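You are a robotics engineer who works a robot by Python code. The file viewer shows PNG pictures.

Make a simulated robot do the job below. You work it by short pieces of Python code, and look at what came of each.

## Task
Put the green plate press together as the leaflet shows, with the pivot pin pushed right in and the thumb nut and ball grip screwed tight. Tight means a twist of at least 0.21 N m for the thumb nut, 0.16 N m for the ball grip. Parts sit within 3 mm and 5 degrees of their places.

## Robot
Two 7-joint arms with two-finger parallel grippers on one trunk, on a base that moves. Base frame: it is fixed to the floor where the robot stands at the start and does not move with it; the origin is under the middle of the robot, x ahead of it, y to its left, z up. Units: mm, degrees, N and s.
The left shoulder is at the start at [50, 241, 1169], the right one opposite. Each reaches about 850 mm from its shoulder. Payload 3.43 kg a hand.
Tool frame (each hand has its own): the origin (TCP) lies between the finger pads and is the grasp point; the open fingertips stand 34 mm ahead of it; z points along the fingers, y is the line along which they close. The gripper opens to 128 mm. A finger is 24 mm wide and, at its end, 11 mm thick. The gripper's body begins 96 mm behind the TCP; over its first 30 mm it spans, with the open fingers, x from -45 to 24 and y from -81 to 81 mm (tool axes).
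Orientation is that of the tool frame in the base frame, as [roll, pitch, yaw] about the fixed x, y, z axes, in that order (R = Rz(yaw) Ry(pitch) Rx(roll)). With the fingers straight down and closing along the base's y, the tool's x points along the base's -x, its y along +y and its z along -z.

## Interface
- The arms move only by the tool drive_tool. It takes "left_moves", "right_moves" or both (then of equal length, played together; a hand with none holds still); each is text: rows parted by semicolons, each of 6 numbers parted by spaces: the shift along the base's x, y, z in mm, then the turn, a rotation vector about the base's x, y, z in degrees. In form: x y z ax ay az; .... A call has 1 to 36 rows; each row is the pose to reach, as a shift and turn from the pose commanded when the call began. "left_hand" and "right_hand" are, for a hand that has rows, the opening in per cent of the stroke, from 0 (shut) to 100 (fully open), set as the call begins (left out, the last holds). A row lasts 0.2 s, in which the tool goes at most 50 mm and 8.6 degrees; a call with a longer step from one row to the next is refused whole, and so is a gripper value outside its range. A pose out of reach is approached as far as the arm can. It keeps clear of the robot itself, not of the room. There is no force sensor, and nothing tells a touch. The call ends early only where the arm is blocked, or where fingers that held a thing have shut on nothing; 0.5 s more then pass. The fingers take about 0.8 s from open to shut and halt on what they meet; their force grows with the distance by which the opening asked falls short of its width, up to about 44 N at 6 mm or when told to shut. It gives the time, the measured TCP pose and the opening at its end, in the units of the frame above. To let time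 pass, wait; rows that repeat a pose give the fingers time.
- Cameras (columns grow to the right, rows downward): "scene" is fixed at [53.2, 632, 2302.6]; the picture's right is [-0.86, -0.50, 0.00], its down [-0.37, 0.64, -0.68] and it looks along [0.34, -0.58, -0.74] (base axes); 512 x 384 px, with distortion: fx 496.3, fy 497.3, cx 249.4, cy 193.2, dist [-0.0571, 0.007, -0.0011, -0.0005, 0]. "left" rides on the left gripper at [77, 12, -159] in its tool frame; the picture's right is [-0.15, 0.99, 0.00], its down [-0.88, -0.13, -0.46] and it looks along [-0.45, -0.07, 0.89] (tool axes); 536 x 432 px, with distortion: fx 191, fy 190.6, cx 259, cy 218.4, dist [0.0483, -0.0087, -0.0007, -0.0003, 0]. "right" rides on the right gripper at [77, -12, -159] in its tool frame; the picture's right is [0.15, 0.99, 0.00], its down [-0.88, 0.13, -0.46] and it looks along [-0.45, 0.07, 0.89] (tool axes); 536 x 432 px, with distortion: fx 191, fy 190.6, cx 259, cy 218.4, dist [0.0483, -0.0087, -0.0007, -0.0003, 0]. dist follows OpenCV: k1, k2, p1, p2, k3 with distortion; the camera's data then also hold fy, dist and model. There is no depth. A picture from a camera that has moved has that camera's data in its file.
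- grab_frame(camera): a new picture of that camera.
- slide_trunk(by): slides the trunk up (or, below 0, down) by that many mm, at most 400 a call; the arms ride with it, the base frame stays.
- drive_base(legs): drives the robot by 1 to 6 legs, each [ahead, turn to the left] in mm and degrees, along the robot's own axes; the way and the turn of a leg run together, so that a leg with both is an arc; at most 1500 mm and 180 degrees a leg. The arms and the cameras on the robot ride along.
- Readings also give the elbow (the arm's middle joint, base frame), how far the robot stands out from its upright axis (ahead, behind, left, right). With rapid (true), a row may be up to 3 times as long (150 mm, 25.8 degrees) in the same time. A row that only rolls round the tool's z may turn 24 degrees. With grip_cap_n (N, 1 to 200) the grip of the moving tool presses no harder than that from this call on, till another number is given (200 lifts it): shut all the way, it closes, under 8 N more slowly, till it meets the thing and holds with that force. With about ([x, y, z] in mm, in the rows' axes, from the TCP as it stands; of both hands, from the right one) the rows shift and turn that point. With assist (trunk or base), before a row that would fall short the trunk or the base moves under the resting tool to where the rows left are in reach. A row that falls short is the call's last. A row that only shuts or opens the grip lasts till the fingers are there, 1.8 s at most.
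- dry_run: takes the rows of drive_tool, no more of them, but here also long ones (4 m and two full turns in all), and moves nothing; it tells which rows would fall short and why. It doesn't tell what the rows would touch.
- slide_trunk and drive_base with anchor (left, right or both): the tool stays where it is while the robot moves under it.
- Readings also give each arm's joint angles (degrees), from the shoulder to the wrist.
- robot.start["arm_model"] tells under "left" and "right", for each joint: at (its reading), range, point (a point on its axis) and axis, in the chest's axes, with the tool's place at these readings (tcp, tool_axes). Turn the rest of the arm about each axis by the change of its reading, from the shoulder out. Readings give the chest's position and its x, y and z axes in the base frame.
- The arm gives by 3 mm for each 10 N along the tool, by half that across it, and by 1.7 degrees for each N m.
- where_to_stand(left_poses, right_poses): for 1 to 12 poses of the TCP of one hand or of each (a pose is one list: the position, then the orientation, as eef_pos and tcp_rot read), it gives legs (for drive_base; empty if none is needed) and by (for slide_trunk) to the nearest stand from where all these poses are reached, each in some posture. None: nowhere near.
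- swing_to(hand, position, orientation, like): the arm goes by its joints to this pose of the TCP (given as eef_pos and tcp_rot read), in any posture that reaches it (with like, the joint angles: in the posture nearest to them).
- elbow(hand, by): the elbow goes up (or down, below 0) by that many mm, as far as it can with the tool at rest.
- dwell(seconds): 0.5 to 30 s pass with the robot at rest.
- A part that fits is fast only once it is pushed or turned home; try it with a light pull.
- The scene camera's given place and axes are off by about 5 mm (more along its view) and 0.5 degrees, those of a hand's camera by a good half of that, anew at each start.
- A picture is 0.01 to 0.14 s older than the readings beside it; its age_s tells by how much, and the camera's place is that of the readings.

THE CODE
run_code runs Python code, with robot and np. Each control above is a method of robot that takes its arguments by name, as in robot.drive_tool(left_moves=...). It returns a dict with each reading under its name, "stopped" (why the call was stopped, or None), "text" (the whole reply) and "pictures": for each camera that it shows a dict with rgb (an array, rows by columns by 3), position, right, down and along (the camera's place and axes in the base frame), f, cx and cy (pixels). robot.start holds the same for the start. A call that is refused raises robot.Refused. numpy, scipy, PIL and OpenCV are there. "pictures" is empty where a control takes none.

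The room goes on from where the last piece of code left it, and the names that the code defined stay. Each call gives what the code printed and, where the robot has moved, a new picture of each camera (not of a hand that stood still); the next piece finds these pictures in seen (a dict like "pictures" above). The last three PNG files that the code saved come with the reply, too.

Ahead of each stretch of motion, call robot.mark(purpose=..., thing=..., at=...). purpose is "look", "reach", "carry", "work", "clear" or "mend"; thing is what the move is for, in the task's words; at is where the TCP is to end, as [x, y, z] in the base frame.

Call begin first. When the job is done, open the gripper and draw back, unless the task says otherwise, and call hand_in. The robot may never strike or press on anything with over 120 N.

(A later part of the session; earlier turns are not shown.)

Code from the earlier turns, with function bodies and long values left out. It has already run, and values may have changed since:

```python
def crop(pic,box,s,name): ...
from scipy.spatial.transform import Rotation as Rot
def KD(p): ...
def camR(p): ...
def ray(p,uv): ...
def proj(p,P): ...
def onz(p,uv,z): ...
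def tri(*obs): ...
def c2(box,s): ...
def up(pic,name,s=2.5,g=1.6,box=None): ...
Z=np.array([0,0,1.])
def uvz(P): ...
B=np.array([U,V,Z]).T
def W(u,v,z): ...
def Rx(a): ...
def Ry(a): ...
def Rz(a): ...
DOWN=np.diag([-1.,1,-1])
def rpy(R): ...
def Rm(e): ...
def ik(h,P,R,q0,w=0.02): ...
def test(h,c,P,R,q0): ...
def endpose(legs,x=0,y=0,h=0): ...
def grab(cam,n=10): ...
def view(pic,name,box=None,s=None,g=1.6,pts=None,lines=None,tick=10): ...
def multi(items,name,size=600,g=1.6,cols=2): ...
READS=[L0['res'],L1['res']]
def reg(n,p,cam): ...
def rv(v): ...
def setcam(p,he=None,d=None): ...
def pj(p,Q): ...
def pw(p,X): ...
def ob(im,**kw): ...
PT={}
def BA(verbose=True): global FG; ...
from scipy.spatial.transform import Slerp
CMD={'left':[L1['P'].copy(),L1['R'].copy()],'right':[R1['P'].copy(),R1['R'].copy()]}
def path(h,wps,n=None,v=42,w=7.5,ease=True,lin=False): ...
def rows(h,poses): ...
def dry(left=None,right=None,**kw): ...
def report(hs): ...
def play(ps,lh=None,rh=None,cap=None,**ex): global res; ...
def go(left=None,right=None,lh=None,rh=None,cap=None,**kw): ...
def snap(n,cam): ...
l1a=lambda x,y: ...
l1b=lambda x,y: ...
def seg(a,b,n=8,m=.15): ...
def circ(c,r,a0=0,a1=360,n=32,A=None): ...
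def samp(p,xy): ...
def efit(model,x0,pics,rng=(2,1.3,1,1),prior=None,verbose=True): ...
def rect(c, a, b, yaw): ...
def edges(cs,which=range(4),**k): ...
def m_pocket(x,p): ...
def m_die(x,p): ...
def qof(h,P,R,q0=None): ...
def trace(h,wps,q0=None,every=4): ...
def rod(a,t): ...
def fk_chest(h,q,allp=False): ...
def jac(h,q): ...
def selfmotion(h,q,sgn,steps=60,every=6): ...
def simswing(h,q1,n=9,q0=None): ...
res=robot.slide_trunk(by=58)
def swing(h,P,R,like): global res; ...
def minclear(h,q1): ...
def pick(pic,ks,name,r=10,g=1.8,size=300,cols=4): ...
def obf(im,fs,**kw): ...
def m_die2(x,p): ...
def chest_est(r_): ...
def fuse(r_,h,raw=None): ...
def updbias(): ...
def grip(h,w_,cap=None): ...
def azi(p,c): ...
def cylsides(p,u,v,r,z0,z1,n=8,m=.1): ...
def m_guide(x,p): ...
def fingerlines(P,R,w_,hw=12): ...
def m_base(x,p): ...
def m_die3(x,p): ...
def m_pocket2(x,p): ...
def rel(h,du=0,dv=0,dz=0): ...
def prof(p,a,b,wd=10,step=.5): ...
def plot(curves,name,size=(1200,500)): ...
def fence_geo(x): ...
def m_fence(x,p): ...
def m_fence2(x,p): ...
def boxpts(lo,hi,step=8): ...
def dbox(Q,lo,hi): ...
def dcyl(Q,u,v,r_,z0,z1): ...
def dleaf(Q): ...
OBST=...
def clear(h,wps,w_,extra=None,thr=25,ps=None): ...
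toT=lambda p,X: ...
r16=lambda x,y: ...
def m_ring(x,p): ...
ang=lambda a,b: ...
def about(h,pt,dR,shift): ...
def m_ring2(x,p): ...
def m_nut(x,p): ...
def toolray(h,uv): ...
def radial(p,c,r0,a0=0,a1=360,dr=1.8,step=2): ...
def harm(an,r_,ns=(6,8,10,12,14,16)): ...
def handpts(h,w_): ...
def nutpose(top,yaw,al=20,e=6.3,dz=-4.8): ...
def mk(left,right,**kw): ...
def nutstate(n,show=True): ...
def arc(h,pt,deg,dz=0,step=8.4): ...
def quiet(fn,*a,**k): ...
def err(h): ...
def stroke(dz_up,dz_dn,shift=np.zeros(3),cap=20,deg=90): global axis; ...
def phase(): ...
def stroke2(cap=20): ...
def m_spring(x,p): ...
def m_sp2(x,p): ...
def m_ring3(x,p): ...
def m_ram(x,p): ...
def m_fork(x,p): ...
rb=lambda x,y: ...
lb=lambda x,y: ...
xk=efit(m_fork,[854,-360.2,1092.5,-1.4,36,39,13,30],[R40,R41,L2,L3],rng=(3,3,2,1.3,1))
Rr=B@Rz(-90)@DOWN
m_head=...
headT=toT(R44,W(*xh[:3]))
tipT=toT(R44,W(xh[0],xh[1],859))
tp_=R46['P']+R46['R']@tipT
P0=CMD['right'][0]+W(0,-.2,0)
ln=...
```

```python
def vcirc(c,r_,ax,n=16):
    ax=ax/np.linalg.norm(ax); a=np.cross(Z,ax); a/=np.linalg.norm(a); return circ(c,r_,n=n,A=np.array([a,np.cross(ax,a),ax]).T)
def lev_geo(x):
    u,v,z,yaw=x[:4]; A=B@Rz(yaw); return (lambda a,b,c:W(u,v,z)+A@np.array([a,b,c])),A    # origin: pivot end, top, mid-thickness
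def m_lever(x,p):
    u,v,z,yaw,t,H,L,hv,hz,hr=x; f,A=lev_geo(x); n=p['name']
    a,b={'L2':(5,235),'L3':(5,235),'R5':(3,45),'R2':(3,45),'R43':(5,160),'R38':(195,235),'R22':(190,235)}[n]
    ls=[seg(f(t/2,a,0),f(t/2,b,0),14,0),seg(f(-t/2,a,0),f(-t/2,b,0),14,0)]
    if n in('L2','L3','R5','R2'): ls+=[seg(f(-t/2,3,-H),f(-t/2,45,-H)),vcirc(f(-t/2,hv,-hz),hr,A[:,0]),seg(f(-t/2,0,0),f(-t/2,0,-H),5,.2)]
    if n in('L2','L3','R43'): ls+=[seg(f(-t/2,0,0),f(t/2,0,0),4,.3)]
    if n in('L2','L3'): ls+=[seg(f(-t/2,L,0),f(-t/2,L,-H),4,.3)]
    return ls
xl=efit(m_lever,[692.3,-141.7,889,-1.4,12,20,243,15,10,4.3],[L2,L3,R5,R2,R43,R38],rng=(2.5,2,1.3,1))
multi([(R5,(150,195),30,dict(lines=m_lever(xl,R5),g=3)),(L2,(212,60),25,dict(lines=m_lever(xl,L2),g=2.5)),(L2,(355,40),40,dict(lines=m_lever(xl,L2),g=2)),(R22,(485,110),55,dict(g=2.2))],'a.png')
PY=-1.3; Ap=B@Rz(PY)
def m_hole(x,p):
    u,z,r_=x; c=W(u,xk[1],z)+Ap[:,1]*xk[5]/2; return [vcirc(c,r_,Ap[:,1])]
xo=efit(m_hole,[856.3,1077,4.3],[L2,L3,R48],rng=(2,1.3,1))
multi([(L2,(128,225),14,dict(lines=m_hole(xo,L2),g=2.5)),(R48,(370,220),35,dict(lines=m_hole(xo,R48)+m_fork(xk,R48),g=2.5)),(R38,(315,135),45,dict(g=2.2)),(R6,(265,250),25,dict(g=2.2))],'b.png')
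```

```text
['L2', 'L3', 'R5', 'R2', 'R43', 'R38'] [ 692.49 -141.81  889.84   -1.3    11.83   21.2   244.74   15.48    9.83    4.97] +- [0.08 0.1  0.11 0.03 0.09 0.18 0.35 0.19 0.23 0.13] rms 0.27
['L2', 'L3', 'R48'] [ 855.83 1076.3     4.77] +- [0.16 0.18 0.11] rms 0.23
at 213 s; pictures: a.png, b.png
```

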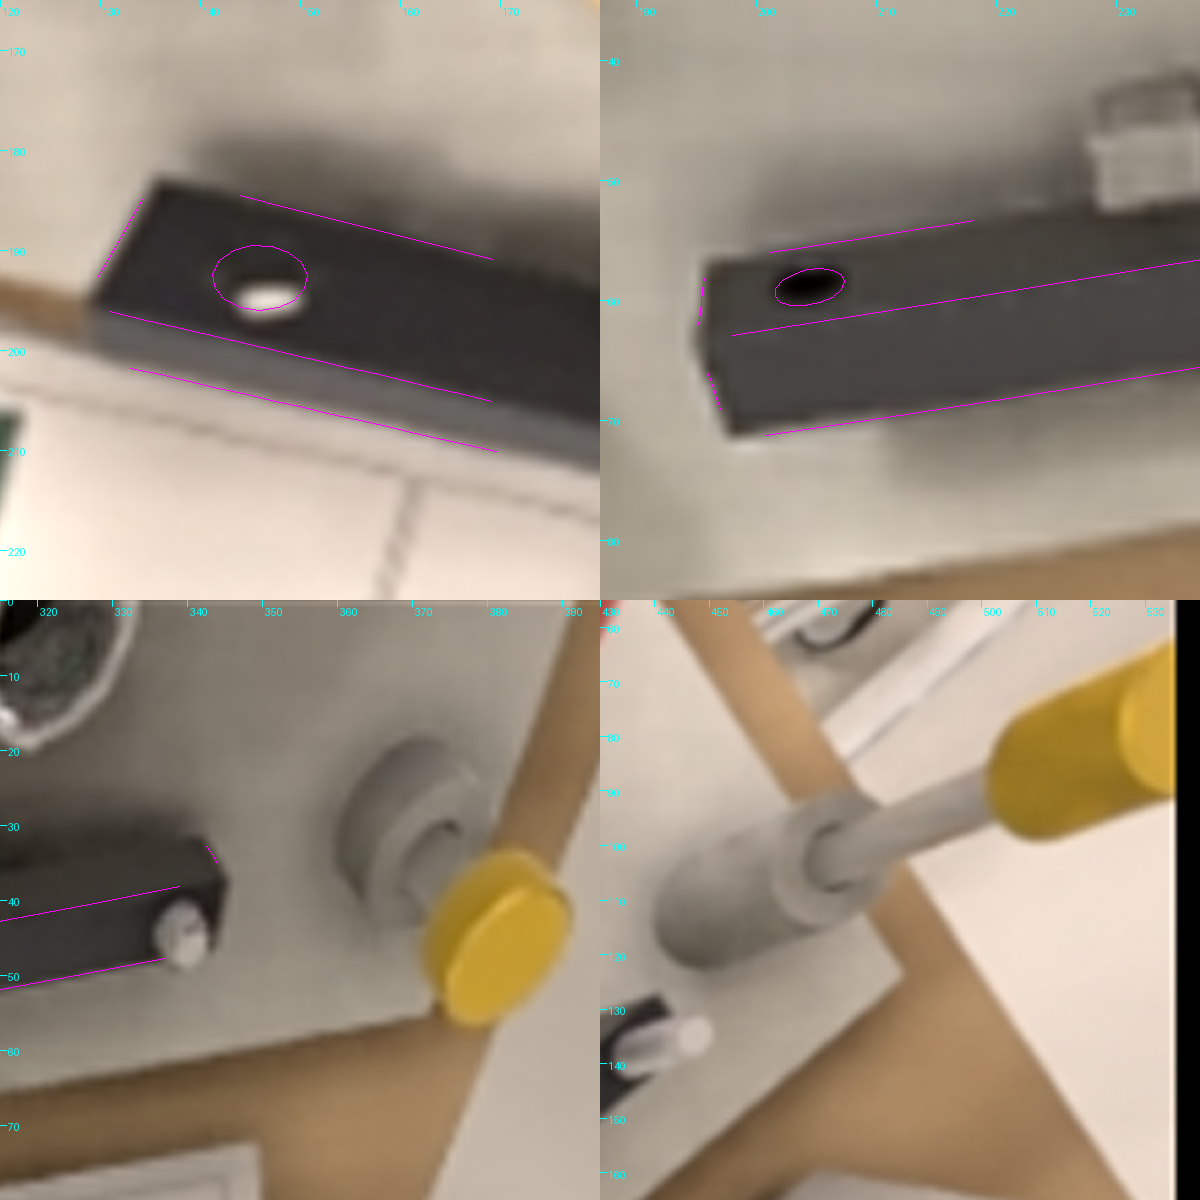

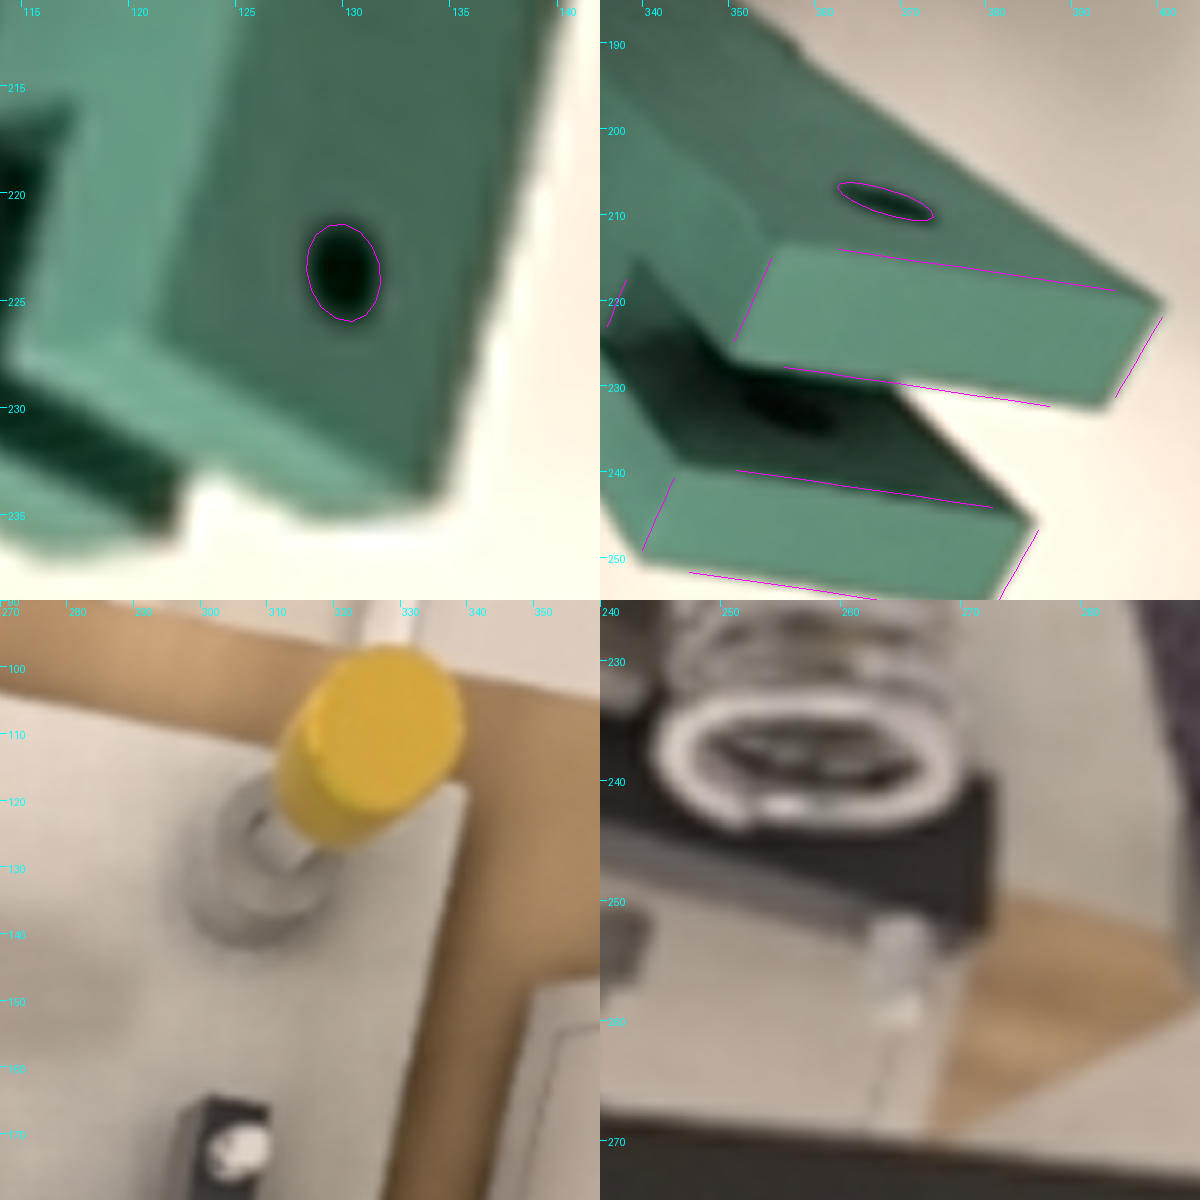

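```python
def m_fl(x,p):
    A=Ap; f=lambda i,j,k:W(xk[0],xk[1],0)+A@np.array([i,j,k]); ls=[seg(f(-x[0],-6,x[1]),f(-x[0],6,x[1]),6,.2)]
    if p['name'] in('R40','R41'): ls.append(seg(f(x[0],-6,x[1]),f(x[0],6,x[1]),6,.2))
    return ls
xfl=efit(m_fl,[19,1067],[R40,R41,L2,L3])
def m_pin(x,p):
    u,v,z,r_,hh=x; a,_=azi(p,W(u,v,z)); return [circ(W(u,v,z),r_),circ(W(u,v,z-hh),r_,a-75,a+75,14)]+cylsides(p,u,v,r_,z-hh,z,4,.25)
xq=efit(m_pin,[699.3,148,926.5,10,16],[R38,R39,L2,L4],rng=(3,2,1.3,1))
def m_shank(x,p):
    u,v,r_=x; return cylsides(p,u,v,r_,884,903,10,.1)
xsh=efit(m_shank,[xq[0],xq[1],4.3],[R22,R23,L4],rng=(1.5,1,1))
def pinR(axis,hdir,be=45):
    c,s_=np.cos(np.radians(be)),np.sin(np.radians(be)); z=c*axis+s_*hdir; x=-s_*axis+c*hdir; return np.array([x,np.cross(z,x),z]).T
Pq,Rq=nutpose(W(*xq[:3]),-108,al=45,e=16.5,dz=3.0)
print(uvz(Pq),[uvz(Pq+Rq@np.array([x,0,34])) for x in(-11.7,11.7)],qof('right',Pq,Rq,[90,0,-107,87,-90,53,5]))
# after a base turn of TURN degrees
def qturn(h,P,R,q0,turn):
    c=np.r_[res['robot x, y, heading'][:2],0]; return qof(h,c+Rz(-turn)@(P-c),Rz(-turn)@R,q0)[:2]
f,A=lev_geo(xl)
Pv,Rv=nutpose(f(0,128,0),90-1.3,al=33,e=15,dz=-5)
print('lever',uvz(Pv),[uvz(Pv+Rv@np.array([x,0,34])) for x in(-11.7,11.7)],qof('left',Pv,Rv,[100,50,-90,110,-80,60,-40]))
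for turn in(-22,-28):
    for el in(0,-20):
        Ri=pinR(Ap[:,1],Ap@Ry(-el)@np.array([1,0,0.]))
        print(turn,el,'pin in',qturn('right',W(840,-410,1076),Ri,[70,50,-80,90,-40,30,0],turn),qturn('right',W(840,-480,1076),Ri,[70,50,-80,90,-40,30,0],turn))
    print('lever on',qturn('left',W(728,-357,1105),Rz(90)@Rv,[110,0,-90,90,-80,70,90],turn))
    print('ball',qturn('left',W(623,122,905),B@DOWN,[100,50,-90,110,-80,60,-40],turn),qturn('left',W(635,-355,1140),B@DOWN,[110,0,-90,90,-80,70,-40],turn),qturn('right',W(635,-355,1140),B@DOWN,[110,30,-90,90,-80,70,-40],turn))
```

```text
['R40', 'R41', 'L2', 'L3'] [  18.6  1066.29] +- [0.31 0.49] rms 0.2
['R38', 'R39', 'L2', 'L4'] [698.72 148.56 928.14  10.93  14.49] +- [0.09 0.1  0.21 0.03 0.18] rms 0.27
['R22', 'R23', 'L4'] [700.34 150.38   4.5 ] +- [0.12 0.25 0.07] rms 0.31
[693.8 133.5 946.9] [array([698.7, 148.5, 914.6]), array([703.8, 164.2, 931.1])] (array([  79.,   -0.,  -98.,   84., -125.,   41.,   35.]), np.float64(0.0), array([ 645. , -321.9, 1162.7]))
lever [695.7  -0.5 907. ] [array([695.5,  -9.2, 872.1]), array([695.1, -28.8, 884.8])] (array([ 78.,  44., -96.,  96., -72.,  56., -57.]), np.float64(0.0), array([ 481.5,  323.5, 1175.7]))
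-22 0 pin in (array([ 51.,  47., -59.,  86., -22.,  25.,  -4.]), np.float64(0.0)) (array([ 53.,  50., -59.,  77., -16.,  37.,  -8.]), np.float64(0.0))
-22 -20 pin in (array([ 75.,  51., -86.,  88., -27.,  23.,  28.]), np.float64(0.0)) (array([ 72.,  54., -79.,  78., -25.,  36.,  23.]), np.float64(0.0))
lever on (array([ 118.,   -9., -105.,   82.,  -92.,   82.,  102.]), np.float64(0.0))
ball (array([  85.,   90., -105.,  135., -105.,   76., -119.]), np.float64(0.0)) (array([111.,  -7., -87.,  70., -71.,  97., -87.]), np.float64(0.0)) (array([ 109.,   31.,  -86.,  103.,  -70.,  100., -120.]), np.float64(0.0))
-28 0 pin in (array([ 56.,  38., -64.,  79., -24.,  28.,  -3.]), np.float64(0.0)) (array([ 58.,  40., -63.,  69., -20.,  40.,  -6.]), np.float64(0.0))
-28 -20 pin in (array([ 76.,  41., -86.,  80., -28.,  27.,  28.]), np.float64(0.0)) (array([ 74.,  43., -80.,  70., -27.,  39.,  24.]), np.float64(0.0))
lever on (array([ 118.,   -2., -107.,   88.,  -93.,   83.,  107.]), np.float64(0.0))
ball (array([  79.,  101., -102.,  139., -106.,   74., -120.]), np.float64(0.0)) (array([111.,   0., -88.,  78., -70.,  96., -81.]), np.float64(0.0)) (array([ 109.,   23.,  -86.,   97.,  -71.,   99., -124.]), np.float64(0.0))
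at 213 s; pictures: none, as the robot has not moved
```

```python
def frame(ax):
    ax=ax/np.linalg.norm(ax); a=np.cross([.3,.5,.81] if abs(ax[2])<.7 else [1,0,0],ax); a/=np.linalg.norm(a); return np.array([a,np.cross(ax,a),ax]).T
def sil(p,c,ax,r_,s0,s1,n=8,m=.1):
    d=p['position']-c; d=d-ax*(d@ax); D=np.linalg.norm(d); e=d/D; g=np.cross(ax,e); cb=r_/D; sb=np.sqrt(1-cb*cb)
    return [seg(c+ax*s0+r_*(cb*e+k*sb*g),c+ax*s1+r_*(cb*e+k*sb*g),n,m) for k in(1,-1)]
def arc3(p,c,ax,r_,a0,a1,n=12):
    d=p['position']-c; d=d-ax*(d@ax); e=d/np.linalg.norm(d); return circ(c,r_,a0,a1,n,A=np.array([e,np.cross(ax,e),ax]).T)
def m_pin2(x,p):
    u,v,z,a,b,r_,hh,rs=x; c=W(u,v,z); ax=W(a,b,-1); ax/=np.linalg.norm(ax); n=p['name']
    ls=[arc3(p,c+hh*ax,ax,r_,-75,75)]
    if n!='R23': ls+=sil(p,c,ax,r_,0,hh,4,.25)
    if n not in('R22','R23'): ls+=[arc3(p,c,ax,r_,0,360,28)]
    s0={'R22':20,'R23':20,'L4':30,'R38':36,'R39':33,'L2':38}.get(n,30)
    return ls+sil(p,c,ax,rs,s0,46,8,.05)
xq2=efit(m_pin2,[698.5,148.3,928,.04,.045,10.9,14.5,4.5],[R22,R23,R38,R39,L2,L4],rng=(2.5,2,1.3,1,1),prior=[5,5,5,.2,.2,1,2,1])
multi([(p,pw(p,W(699,149,905)),r_,dict(lines=m_pin2(xq2,p),g=2)) for p,r_ in((R22,45),(R39,35),(L2,25),(L4,16))],'a.png')
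```

```text
['R22', 'R23', 'R38', 'R39', 'L2', 'L4'] [698.85 148.68 927.9    0.01   0.01  10.9   14.72   4.83] +- [0.09 0.12 0.23 0.   0.01 0.04 0.18 0.05] rms 0.32
at 213 s; pictures: a.png
```

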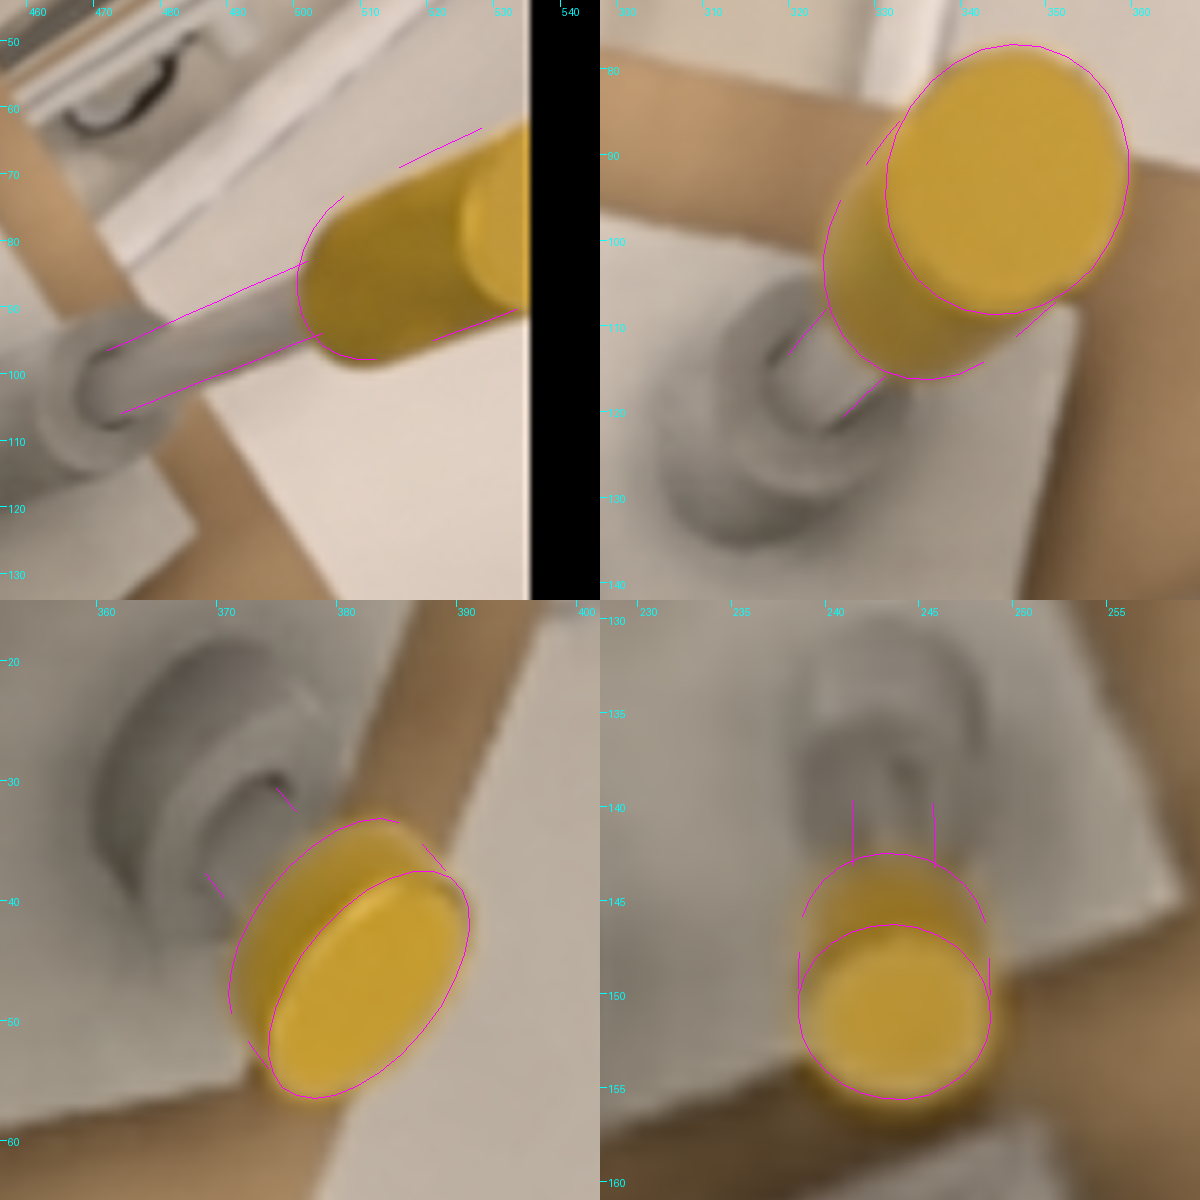

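```python
OBST['spring']=lambda Q:dcyl(Q,757,-358,17,1010,1063); OBST['holder']=lambda Q:dcyl(Q,691,-192,17,850,888)
OBST['column']=lambda Q:np.minimum(dbox(Q,(836,-380.3,860),(881,-340,1093)),dbox(Q,(810,-378,860),(880,-340,970)))
Pq,Rq=nutpose(W(698.8,148.6,928),-108,al=45,e=16.5,dz=3.6)
wr=[(rel('right',-2,4,36),None),(W(715,-230,1112),B@Rz(-95)@Ry(14)@DOWN),(Pq+W(-14,-60,75),B@Rz(-106)@Ry(41)@DOWN),(Pq+W(0,0,24),Rq)]
wl=[(W(600,215,1190),B@Rz(50)@Ry(0)@DOWN)]
clear('right',wr+[(Pq,Rq)],40,thr=20); clear('left',wl,128,thr=60)
r_=dry(wl,wr+[(Pq,Rq)]); trace('left',wl); trace('right',wr)
```

```text
near ('finger', 'spring') 2.4 [ 756.4 -357.6 1090.8]
  near ('finger', 'pin') 6.1 [693.9 133.6 953.7]
  near ('finger', 'rack') 47.1 [ 619.6  200.3 1180.2]
  near ('body', 'rack') 58.0 [ 619.6  200.3 1180.2]
every row is in reach
0 [ 619.   200.7 1180.5] [ 120.   77.  -87.  123.  -77.   92. -151.] 0.0 [ 314.9  397.8 1272.9]
4 [ 611.   206.7 1184.5] [ 122.   70.  -89.  118.  -75.  101. -123.] 0.0 [ 345.1  388.8 1294. ]
8 [ 603.   212.8 1188.5] [124.  65. -92. 110. -69. 108. -99.] 0.0 [ 366.9  379.1 1309.6]
10 [ 600.  215. 1190.] [124.  63. -94. 107. -67. 111. -91.] 0.0 [ 372.6  376.3 1313.2]
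0 [ 755.7 -356.3 1109.1] [ 119.   51. -107.   99.  -72.   93.  -36.] 0.0 [ 563.9 -586.7 1322.3]
4 [ 711.4 -215.6 1110.5] [ 117.   44. -102.  108.  -66.   76.  -14.] 0.0 [ 587.5 -554.1 1328.9]
8 [ 685.5  -55.2 1075.4] [ 110.   26. -103.  109.  -80.   53.   12.] 0.0 [ 632.4 -463.4 1323.2]
12 [ 681.3   88.8 1012.6] [  98.    6. -105.   97. -110.   38.   39.] 0.0 [ 654.4 -352.8 1264.4]
14 [693.9 133.6 971.4] [  91.   -2. -107.   86. -118.   34.   42.] 0.0 [ 649.9 -313.2 1224.1]
at 213 s; pictures: scene
```

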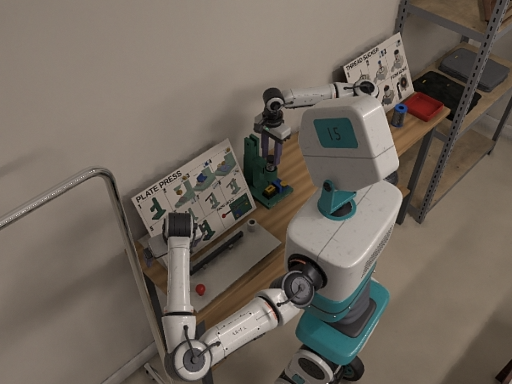

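```python
wl=[(W(600,215,1168),B@Rz(50)@Ry(0)@DOWN)]
robot.mark(purpose='reach',thing='pivot pin',at=Pq.round().tolist())
go(wl,wr,lh=34)
snap('R49','right');snap('L9','left')
def m_pin3(x,p):
    u,v,z,a,b,r_,hh,rs=x; c=W(u,v,z); ax=W(a,b,-1); ax/=np.linalg.norm(ax)
    return [arc3(p,c+hh*ax,ax,r_,-75,75),arc3(p,c,ax,r_,0,360,28)]
xq3=efit(m_pin3,np.r_[xq2[:3],0,0,xq2[5:]],[R49],prior=[5,5,.05,.01,.01,.3,1,1])
xq4=efit(m_pin3,xq3,[R49,R38,R39,L9],prior=[5,5,5,.01,.01,.3,1,1])
multi([(R49,(259,180),35,dict(lines=m_pin3(xq3,R49),g=2)),(L9,pw(L9,W(699,149,915)),35,dict(lines=m_pin3(xq3,L9),g=2))],'a.png')
```

```text
left at [ 599.6  215.  1168.2] err [-0.36  0.01  0.19] rot [ 0.05  0.06 -0.07] w 34.3 q [121.3, 64.8, -94.2, 109.4, -68.8, 108.1, -90.6]
right at [694.8 132.7 971.8] err [ 0.88 -0.82  0.43] rot [ 0.04  0.   -0.02] w 46.1 q [93.5, -2.6, -110.2, 86.0, -116.9, 31.5, 45.0]
stopped None trunk [-398.0, 3.0] base [220.2, -216.7, -6.3]
['R49'] [698.36 147.59 927.9   -0.     0.    10.65  14.5    4.83] +- [0.12 0.13 0.05 0.01 0.01 0.09 0.76 1.  ] rms 0.2
['R49', 'R38', 'R39', 'L9'] [698.76 148.65 927.86  -0.01  -0.01  10.96  14.32   4.83] +- [0.15 0.21 0.41 0.01 0.01 0.06 0.3  1.  ] rms 0.33
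at 217 s; pictures: scene, right, left, a.png
```

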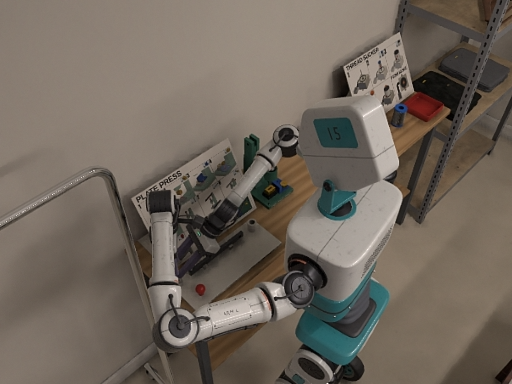

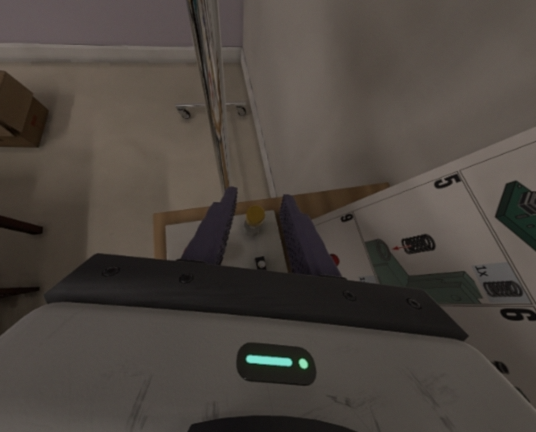

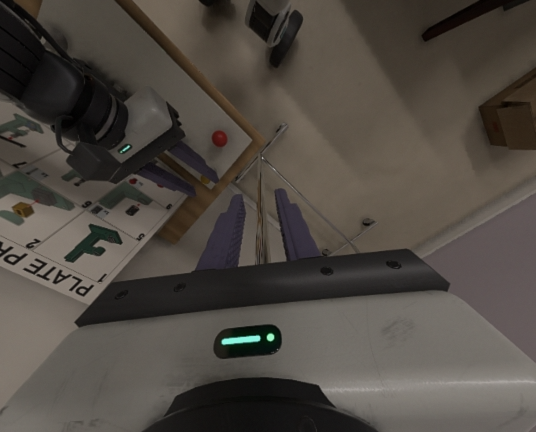

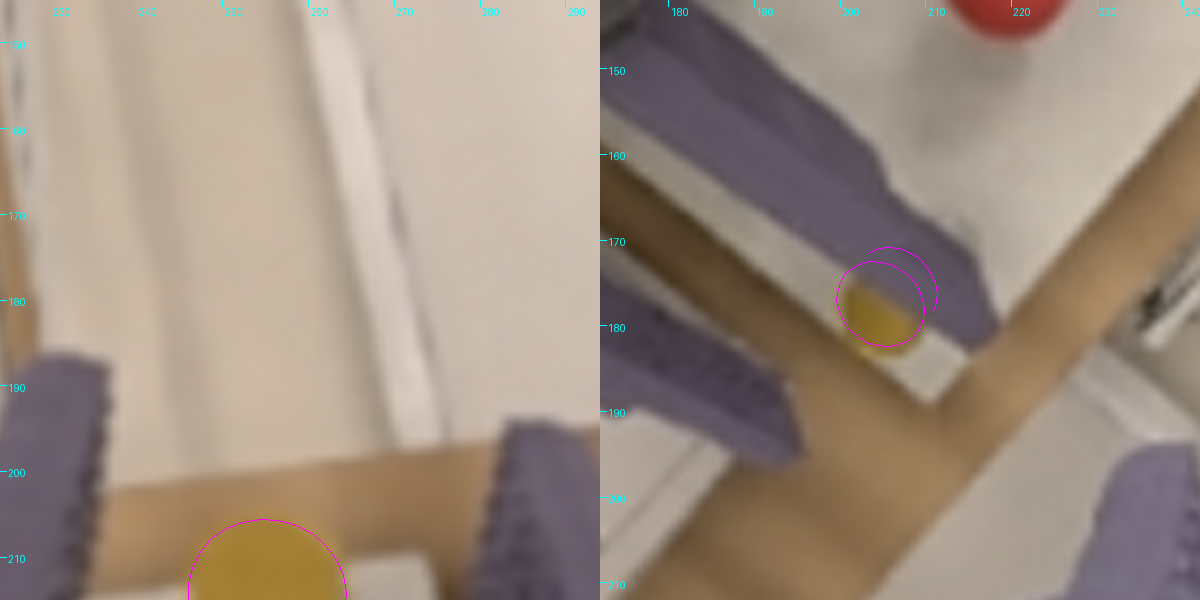

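```python
go(None,[(Pq+W(-1.0,.7,-.4),Rq)],v=13,rh=32)
snap('R50','right')
xq5=efit(m_pin3,xq3,[R50],prior=[5,5,.05,.01,.01,.3,1,1])
print(toT(R50,W(*xq5[:3])))
grip('right',0,200)
snap('R51','right');snap('L10','left')
xq6=efit(m_pin3,xq5,[R51],prior=[5,5,.05,.01,.01,.3,1,1]); print(toT(R51,W(*xq6[:3])))
multi([(p,(259,207),28,dict(lines=m_pin3(xq6,p)+sil(p,W(*xq6[:3]),-Z,4.5,15,50,2,0),g=2.2)) for p in(R50,R51)],'a.png')
```

```text
right at [692.9 134.7 947.5] err [0.03 0.47 0.54] rot [ 0.11 -0.03  0.04] w 32.0 q [90.0, -3.3, -111.0, 84.4, -121.1, 30.7, 46.3]
stopped None trunk [-398.0, 3.0] base [220.2, -216.7, -6.3]
['R50'] [698.5  148.8  927.9   -0.     0.    10.95  13.94   4.83] +- [0.1  0.12 0.05 0.01 0.01 0.08 0.71 1.  ] rms 0.17
[-3.25  0.81 24.47]
right at [693.5 134.3 947.5] err [0.59 0.09 0.52] rot [ 0.11 -0.03 -0.01] w 20.3 q [90.0, -3.2, -111.0, 84.4, -121.1, 30.7, 46.3]
stopped None trunk [-398.0, 3.0] base [220.2, -216.7, -6.3]
['R51'] [698.16 148.9  927.9   -0.    -0.01  10.91  14.39   4.83] +- [0.12 0.12 0.05 0.01 0.01 0.09 0.73 1.  ] rms 0.26
[-3.14 -0.04 24.52]
at 219 s; pictures: scene, right, a.png
```

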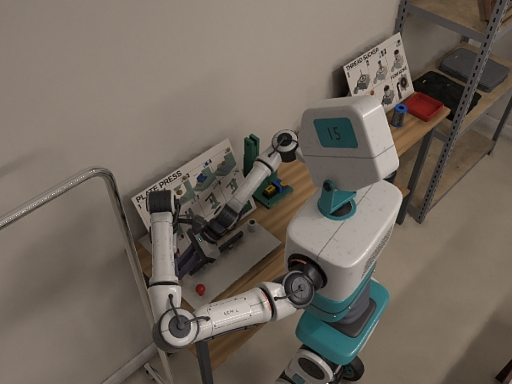

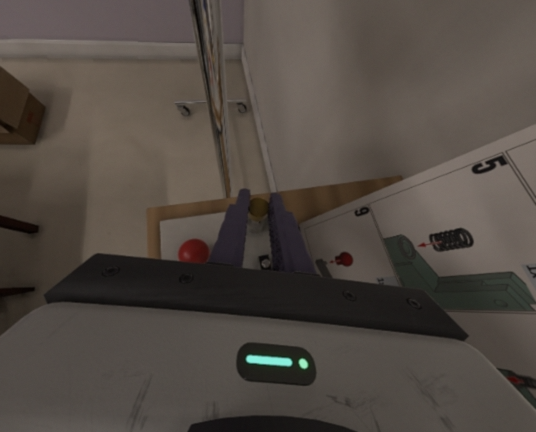

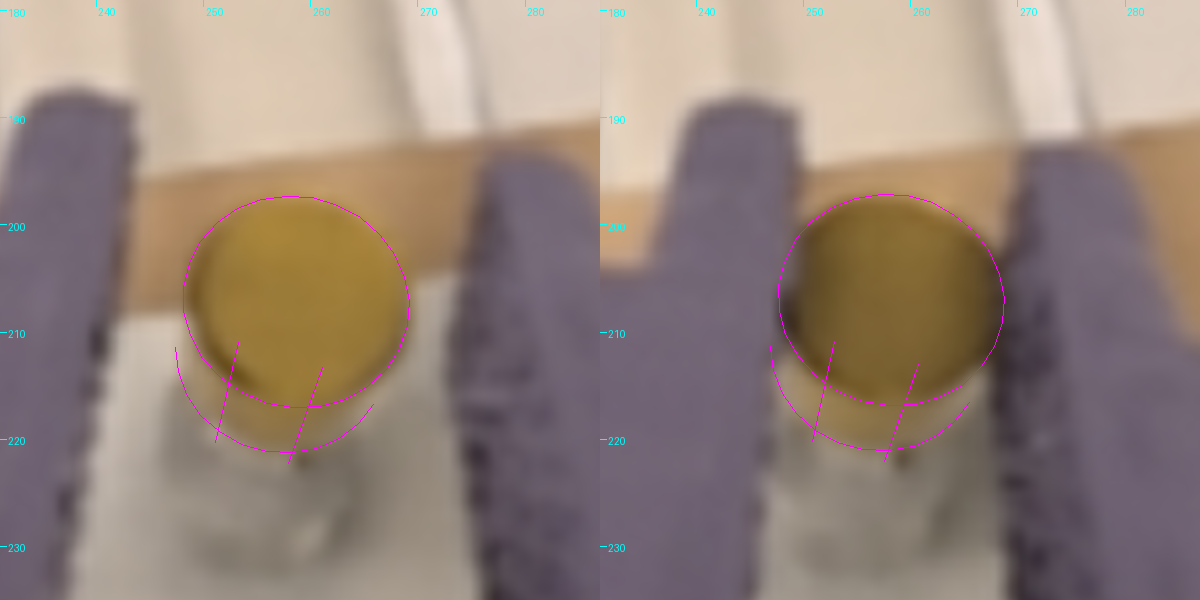

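```python
pinT=toT(R51,W(*xq6[:3])); pinAx=R51['R'].T@(-Z)
print(qturn('left',Pv,Rv,[100,60,-95,110,-70,60,-57],-22))
robot.mark(purpose='carry',thing='pivot pin',at=W(830,-490,1078).round().tolist())
wr=[(rel('right',0,0,14),None),(rel('right',0,0,42),None),(W(660,55,1055),None)]
r_=dry(None,wr)
if 'every row' in r_['text']:
    go(None,wr,v=30)
    old={h:fuse(res,h,res['pictures'].get(h))[:2] for h in CMD}; b0=np.array(res['robot x, y, heading'])
    res=robot.drive_base(legs=[[0,-22]]); READS.append({k:v for k,v in res.items() if k!='pictures'}); print(res['text'])
    b1=np.array(res['robot x, y, heading']); dR=Rz(b1[2]-b0[2])
    for h in CMD: CMD[h]=[np.r_[b1[:2],0]+dR@(CMD[h][0]-np.r_[b0[:2],0]),dR@CMD[h][1]]
    report(['left','right'])
    snap('R52','right');snap('L11','left')
```

```text
(array([  85.,   79., -108.,  117.,  -75.,   46.,  -52.]), np.float64(0.0))
every row is in reach
right at [ 661.2   55.2 1055.6] err [1.21 0.24 0.61] rot [-0.   -0.02 -0.03] w 20.2 q [104.7, 12.6, -105.0, 109.6, -114.3, 38.7, 50.1]
stopped None trunk [-398.0, 3.0] base [220.2, -216.7, -6.3]
clock: 222.7
left_eef_pos: [706.5, -119.8, 1167.2]
left_tcp_rot: [179.9, 0.0, -166.7]
left_width: 34.3
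left_joint angles: [121.3, 64.8, -94.0, 109.3, -68.7, 108.4, -90.7]
left_elbow: [620.1, 152.4, 1304.7]
right_eef_pos: [658.8, -283.9, 1054.7]
right_tcp_rot: [180.0, -45.2, 35.4]
right_width: 20.2
right_joint angles: [104.7, 12.6, -104.9, 109.6, -114.2, 38.7, 50.0]
right_elbow: [386.1, -636.0, 1299.8]
trunk travel left (down, up): [-397.0, 4.0]
robot x, y, heading: [218.1, -212.7, -28.5]
stands out: [458.0, 280.0, 577.0, 348.0]
chest position: [217.1, -213.8, 1225.9]
chest axes: [[0.8787, -0.4773, -0.0001], [0.4773, 0.8787, 0.0002], [0.0, -0.0002, 1.0]]
left at [ 712.9   62.2 1168.1] err [ 0.88 -3.12  0.08] rot [ 0.1   0.08 -0.  ] w 34.3 q [121.3, 64.8, -94.0, 109.3, -68.7, 108.4, -90.7]
right at [ 709.3 -108.9 1055.6] err [ 2.22 -3.39  0.61] rot [ 0.1  -0.08  0.12] w 20.2 q [104.7, 12.6, -104.9, 109.6, -114.2, 38.7, 50.0]
stopped None trunk [-397.0, 4.0] base [218.1, -212.7, -28.5]
at 223 s; pictures: scene, right, left
```

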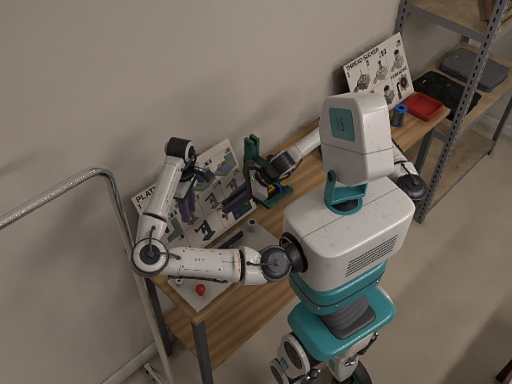

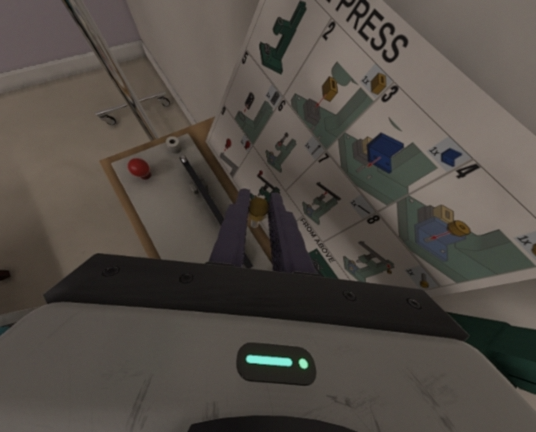

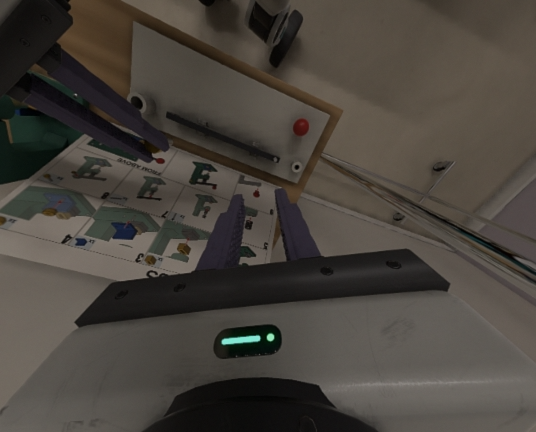

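```python
for h in CMD: CMD[h][0]=CMD[h][0]+W(1.1,-3.2,0)
def pinpose(gap,el=0,c=None):
    R=pinR(Ap[:,1],Ap@Ry(-el)@np.array([1,0,0.]))
    a=R@pinAx; w_=np.cross(a,Ap[:,1]); R=Rot.from_rotvec(w_).as_matrix()@R
    hole=(W(856.1,-360.1,1076.3) if c is None else c)-Ap[:,1]*20
    return hole-Ap[:,1]*(gap+PINL)-R@pinT,R
PINL=69
Pi_,Ri=pinpose(22,el=-10)
sl=Slerp([0,1],Rot.from_matrix([CMD['right'][1],Ri]))
wr=[(W(672,-290,1100),sl(.35).as_matrix()),(W(715,-465,1095),sl(.75).as_matrix()),(Pi_,Ri)]
pinP=np.array([pinT+pinAx*s_ for s_ in np.arange(0,70,4)])
wl=[(Pv+W(2,25,110),B@Rz(72)@Ry(24)@DOWN),(Pv+W(0,0,32),Rv)]
clear('right',wr,20,pinP,thr=45); clear('left',wl,34,thr=30)
dry(wl,wr); trace('right',wr); trace('left',wl+[(Pv,Rv)])
def pinlines(p,pr_):
    c=pr_['P']+pr_['R']@pinT; ax=pr_['R']@pinAx; F=frame(ax)
    return [circ(c,10.9,A=F),circ(c+14.4*ax,10.9,A=F),circ(c+PINL*ax,4.5,A=F)]+sil(p,c,ax,4.5,14.4,PINL,2,0)
P=[PT[k] for k in('ball','lfBall','lfBall2','matNL','matNR','levStud')]
multi([(R52,(259,212),24,dict(lines=pinlines(R52,R52),g=2.5)),(L11,(148,138),30,dict(lines=pinlines(L11,R52),pts=P,g=2.5)),(L11,(290,150),50,dict(pts=P,g=2)),(R52,(145,160),50,dict(pts=P,g=2))],'a.png')
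```

```text
near ('finger', 'spring') 20.2 [ 694.3 -382.7 1098.6]
  near ('held', 'spring') 25.7 [ 734.2 -482.1 1092. ]
  near ('held', 'column') 22.8 [ 838.2 -490.3 1078.9]
  near ('finger', 'lever') 15.0 [695.7  -0.5 939. ]
every row is in reach
0 [ 701.5 -127.2 1061.5] [ 104.   17. -104.  113. -114.   38.   52.] 0.0 [ 520.2 -542.  1296.6]
4 [ 668.9 -266.8 1098.7] [ 101.   53. -102.  127.  -91.   27.   38.] 0.0 [ 388.7 -676.4 1260.6]
8 [ 697.1 -393.9 1098.4] [ 80.  70. -86. 114. -44.  31.   1.] 0.0 [ 302.6 -704.9 1206. ]
12 [ 737.8 -482.4 1091.6] [ 69.  71. -79.  98. -17.  36.  -6.] 0.0 [ 294.2 -704.1 1185.9]
15 [ 838.2 -490.3 1078.9] [ 69.  54. -79.  77. -10.  35.   2.] 0.0 [ 374.3 -676.9 1158.2]
0 [ 711.4   60.7 1159.4] [120.  66. -94. 109. -68. 107. -88.] 0.0 [ 559.9  304.6 1298.6]
4 [ 701.5   40.  1073.4] [110.  74. -99. 113. -66.  89. -68.] 0.0 [ 538.5  328.4 1259.8]
8 [695.9   3.4 964.3] [  96.   80. -108.  119.  -71.   58.  -52.] 0.0 [ 514.2  344.7 1227.2]
10 [695.7  -0.5 907. ] [  89.   79. -112.  117.  -74.   45.  -53.] 0.0 [ 519.1  341.9 1216.4]
at 223 s; pictures: scene, a.png
```

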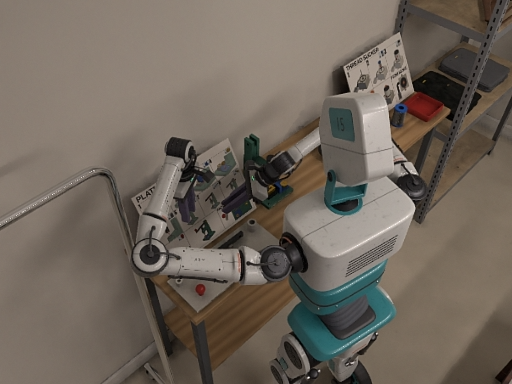

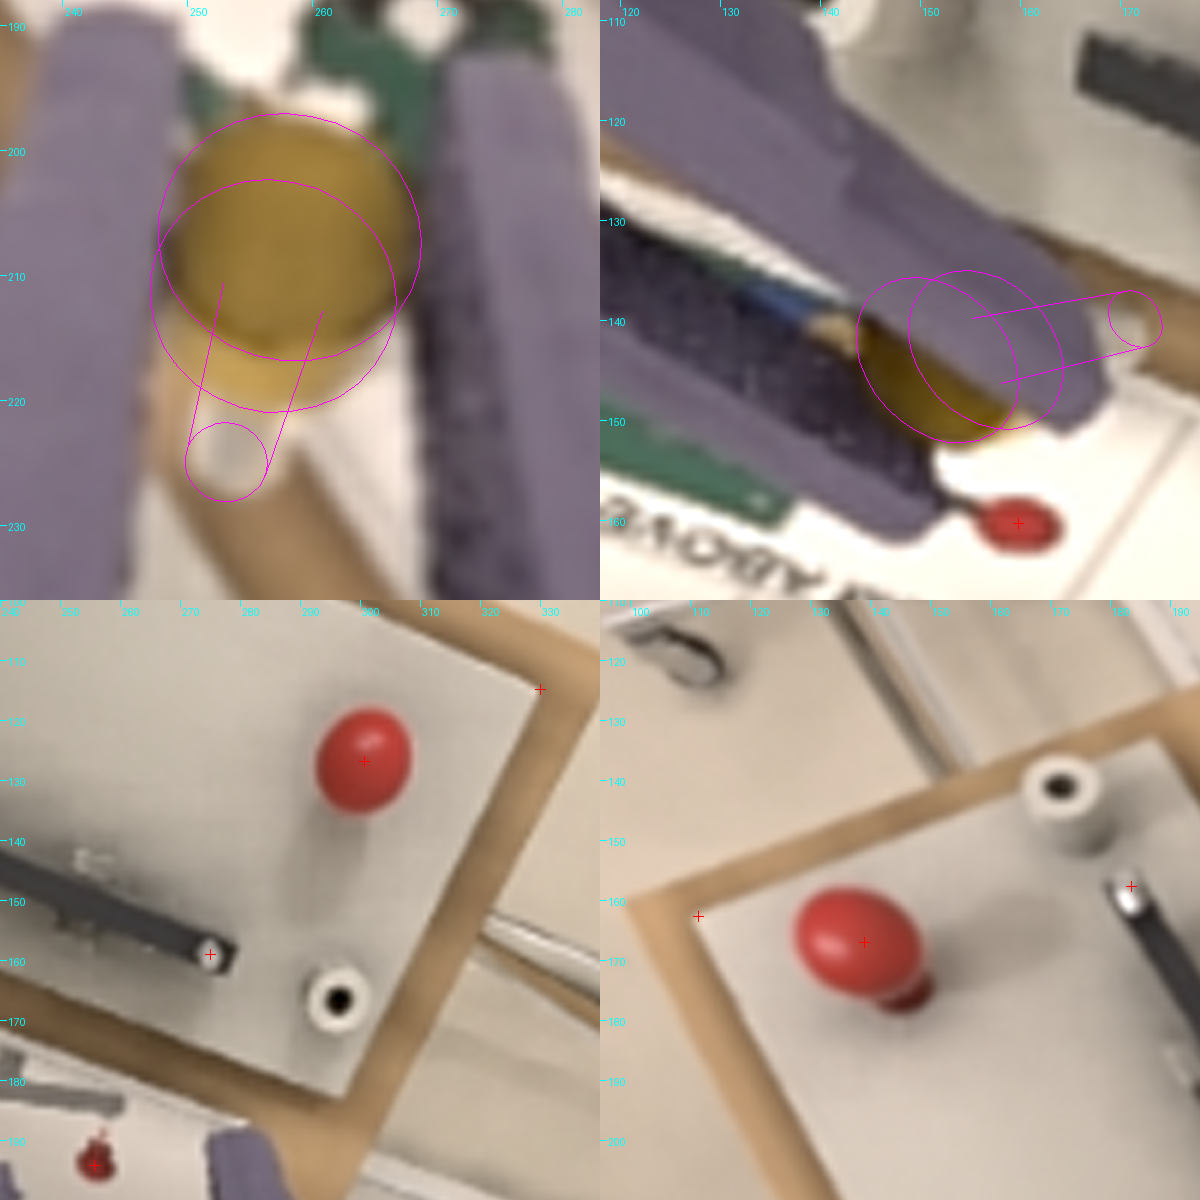

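```python
wr=[(W(668,-290,1104),sl(.35).as_matrix()),(W(715,-468,1098),sl(.75).as_matrix()),(Pi_+W(16,0,0),Ri)]
robot.mark(purpose='reach',thing='lever',at=Pv.round().tolist())
go(wl,wr)
snap('R53','right');snap('L12','left')
def m_holeR(x,p):
    u,z,r_=x; c=W(u,xk[1],z)-Ap[:,1]*xk[5]/2; return [vcirc(c,r_,Ap[:,1])]
def m_lev2(x,p):
    u,v,z,yaw,t=x[:5]; f,A=lev_geo(x)
    return [seg(f(t/2,3,0),f(t/2,175,0),24,0),seg(f(-t/2,3,0),f(-t/2,175,0),24,0),seg(f(-t/2,0,0),f(t/2,0,0),5,.25)]
multi([(R53,(255,222),36,dict(lines=pinlines(R53,R53)+m_holeR([856.1,1076.3,4.8],R53),g=2.5)),(R53,(255,222),36,dict(g=2.5)),(L12,(259,160),95,dict(lines=m_lev2(xl,L12),g=2)),(L12,pw(L12,W(*xl[:3])),16,dict(lines=m_lev2(xl,L12),g=2.5))],'a.png')
```

```text
left at [694.9   1.1 939.4] err [-0.81  1.59  0.43] rot [ 0.04  0.02 -0.  ] w 34.3 q [89.7, 81.3, -107.5, 118.9, -72.8, 50.6, -50.9]
right at [ 856.  -489.9 1080.2] err [1.78 0.4  1.28] rot [-0.06 -0.16  0.07] w 20.2 q [71.2, 51.1, -81.5, 72.3, -8.4, 36.7, 0.5]
stopped None trunk [-397.0, 4.0] base [218.1, -212.7, -28.5]
at 227 s; pictures: scene, right, left, a.png
```

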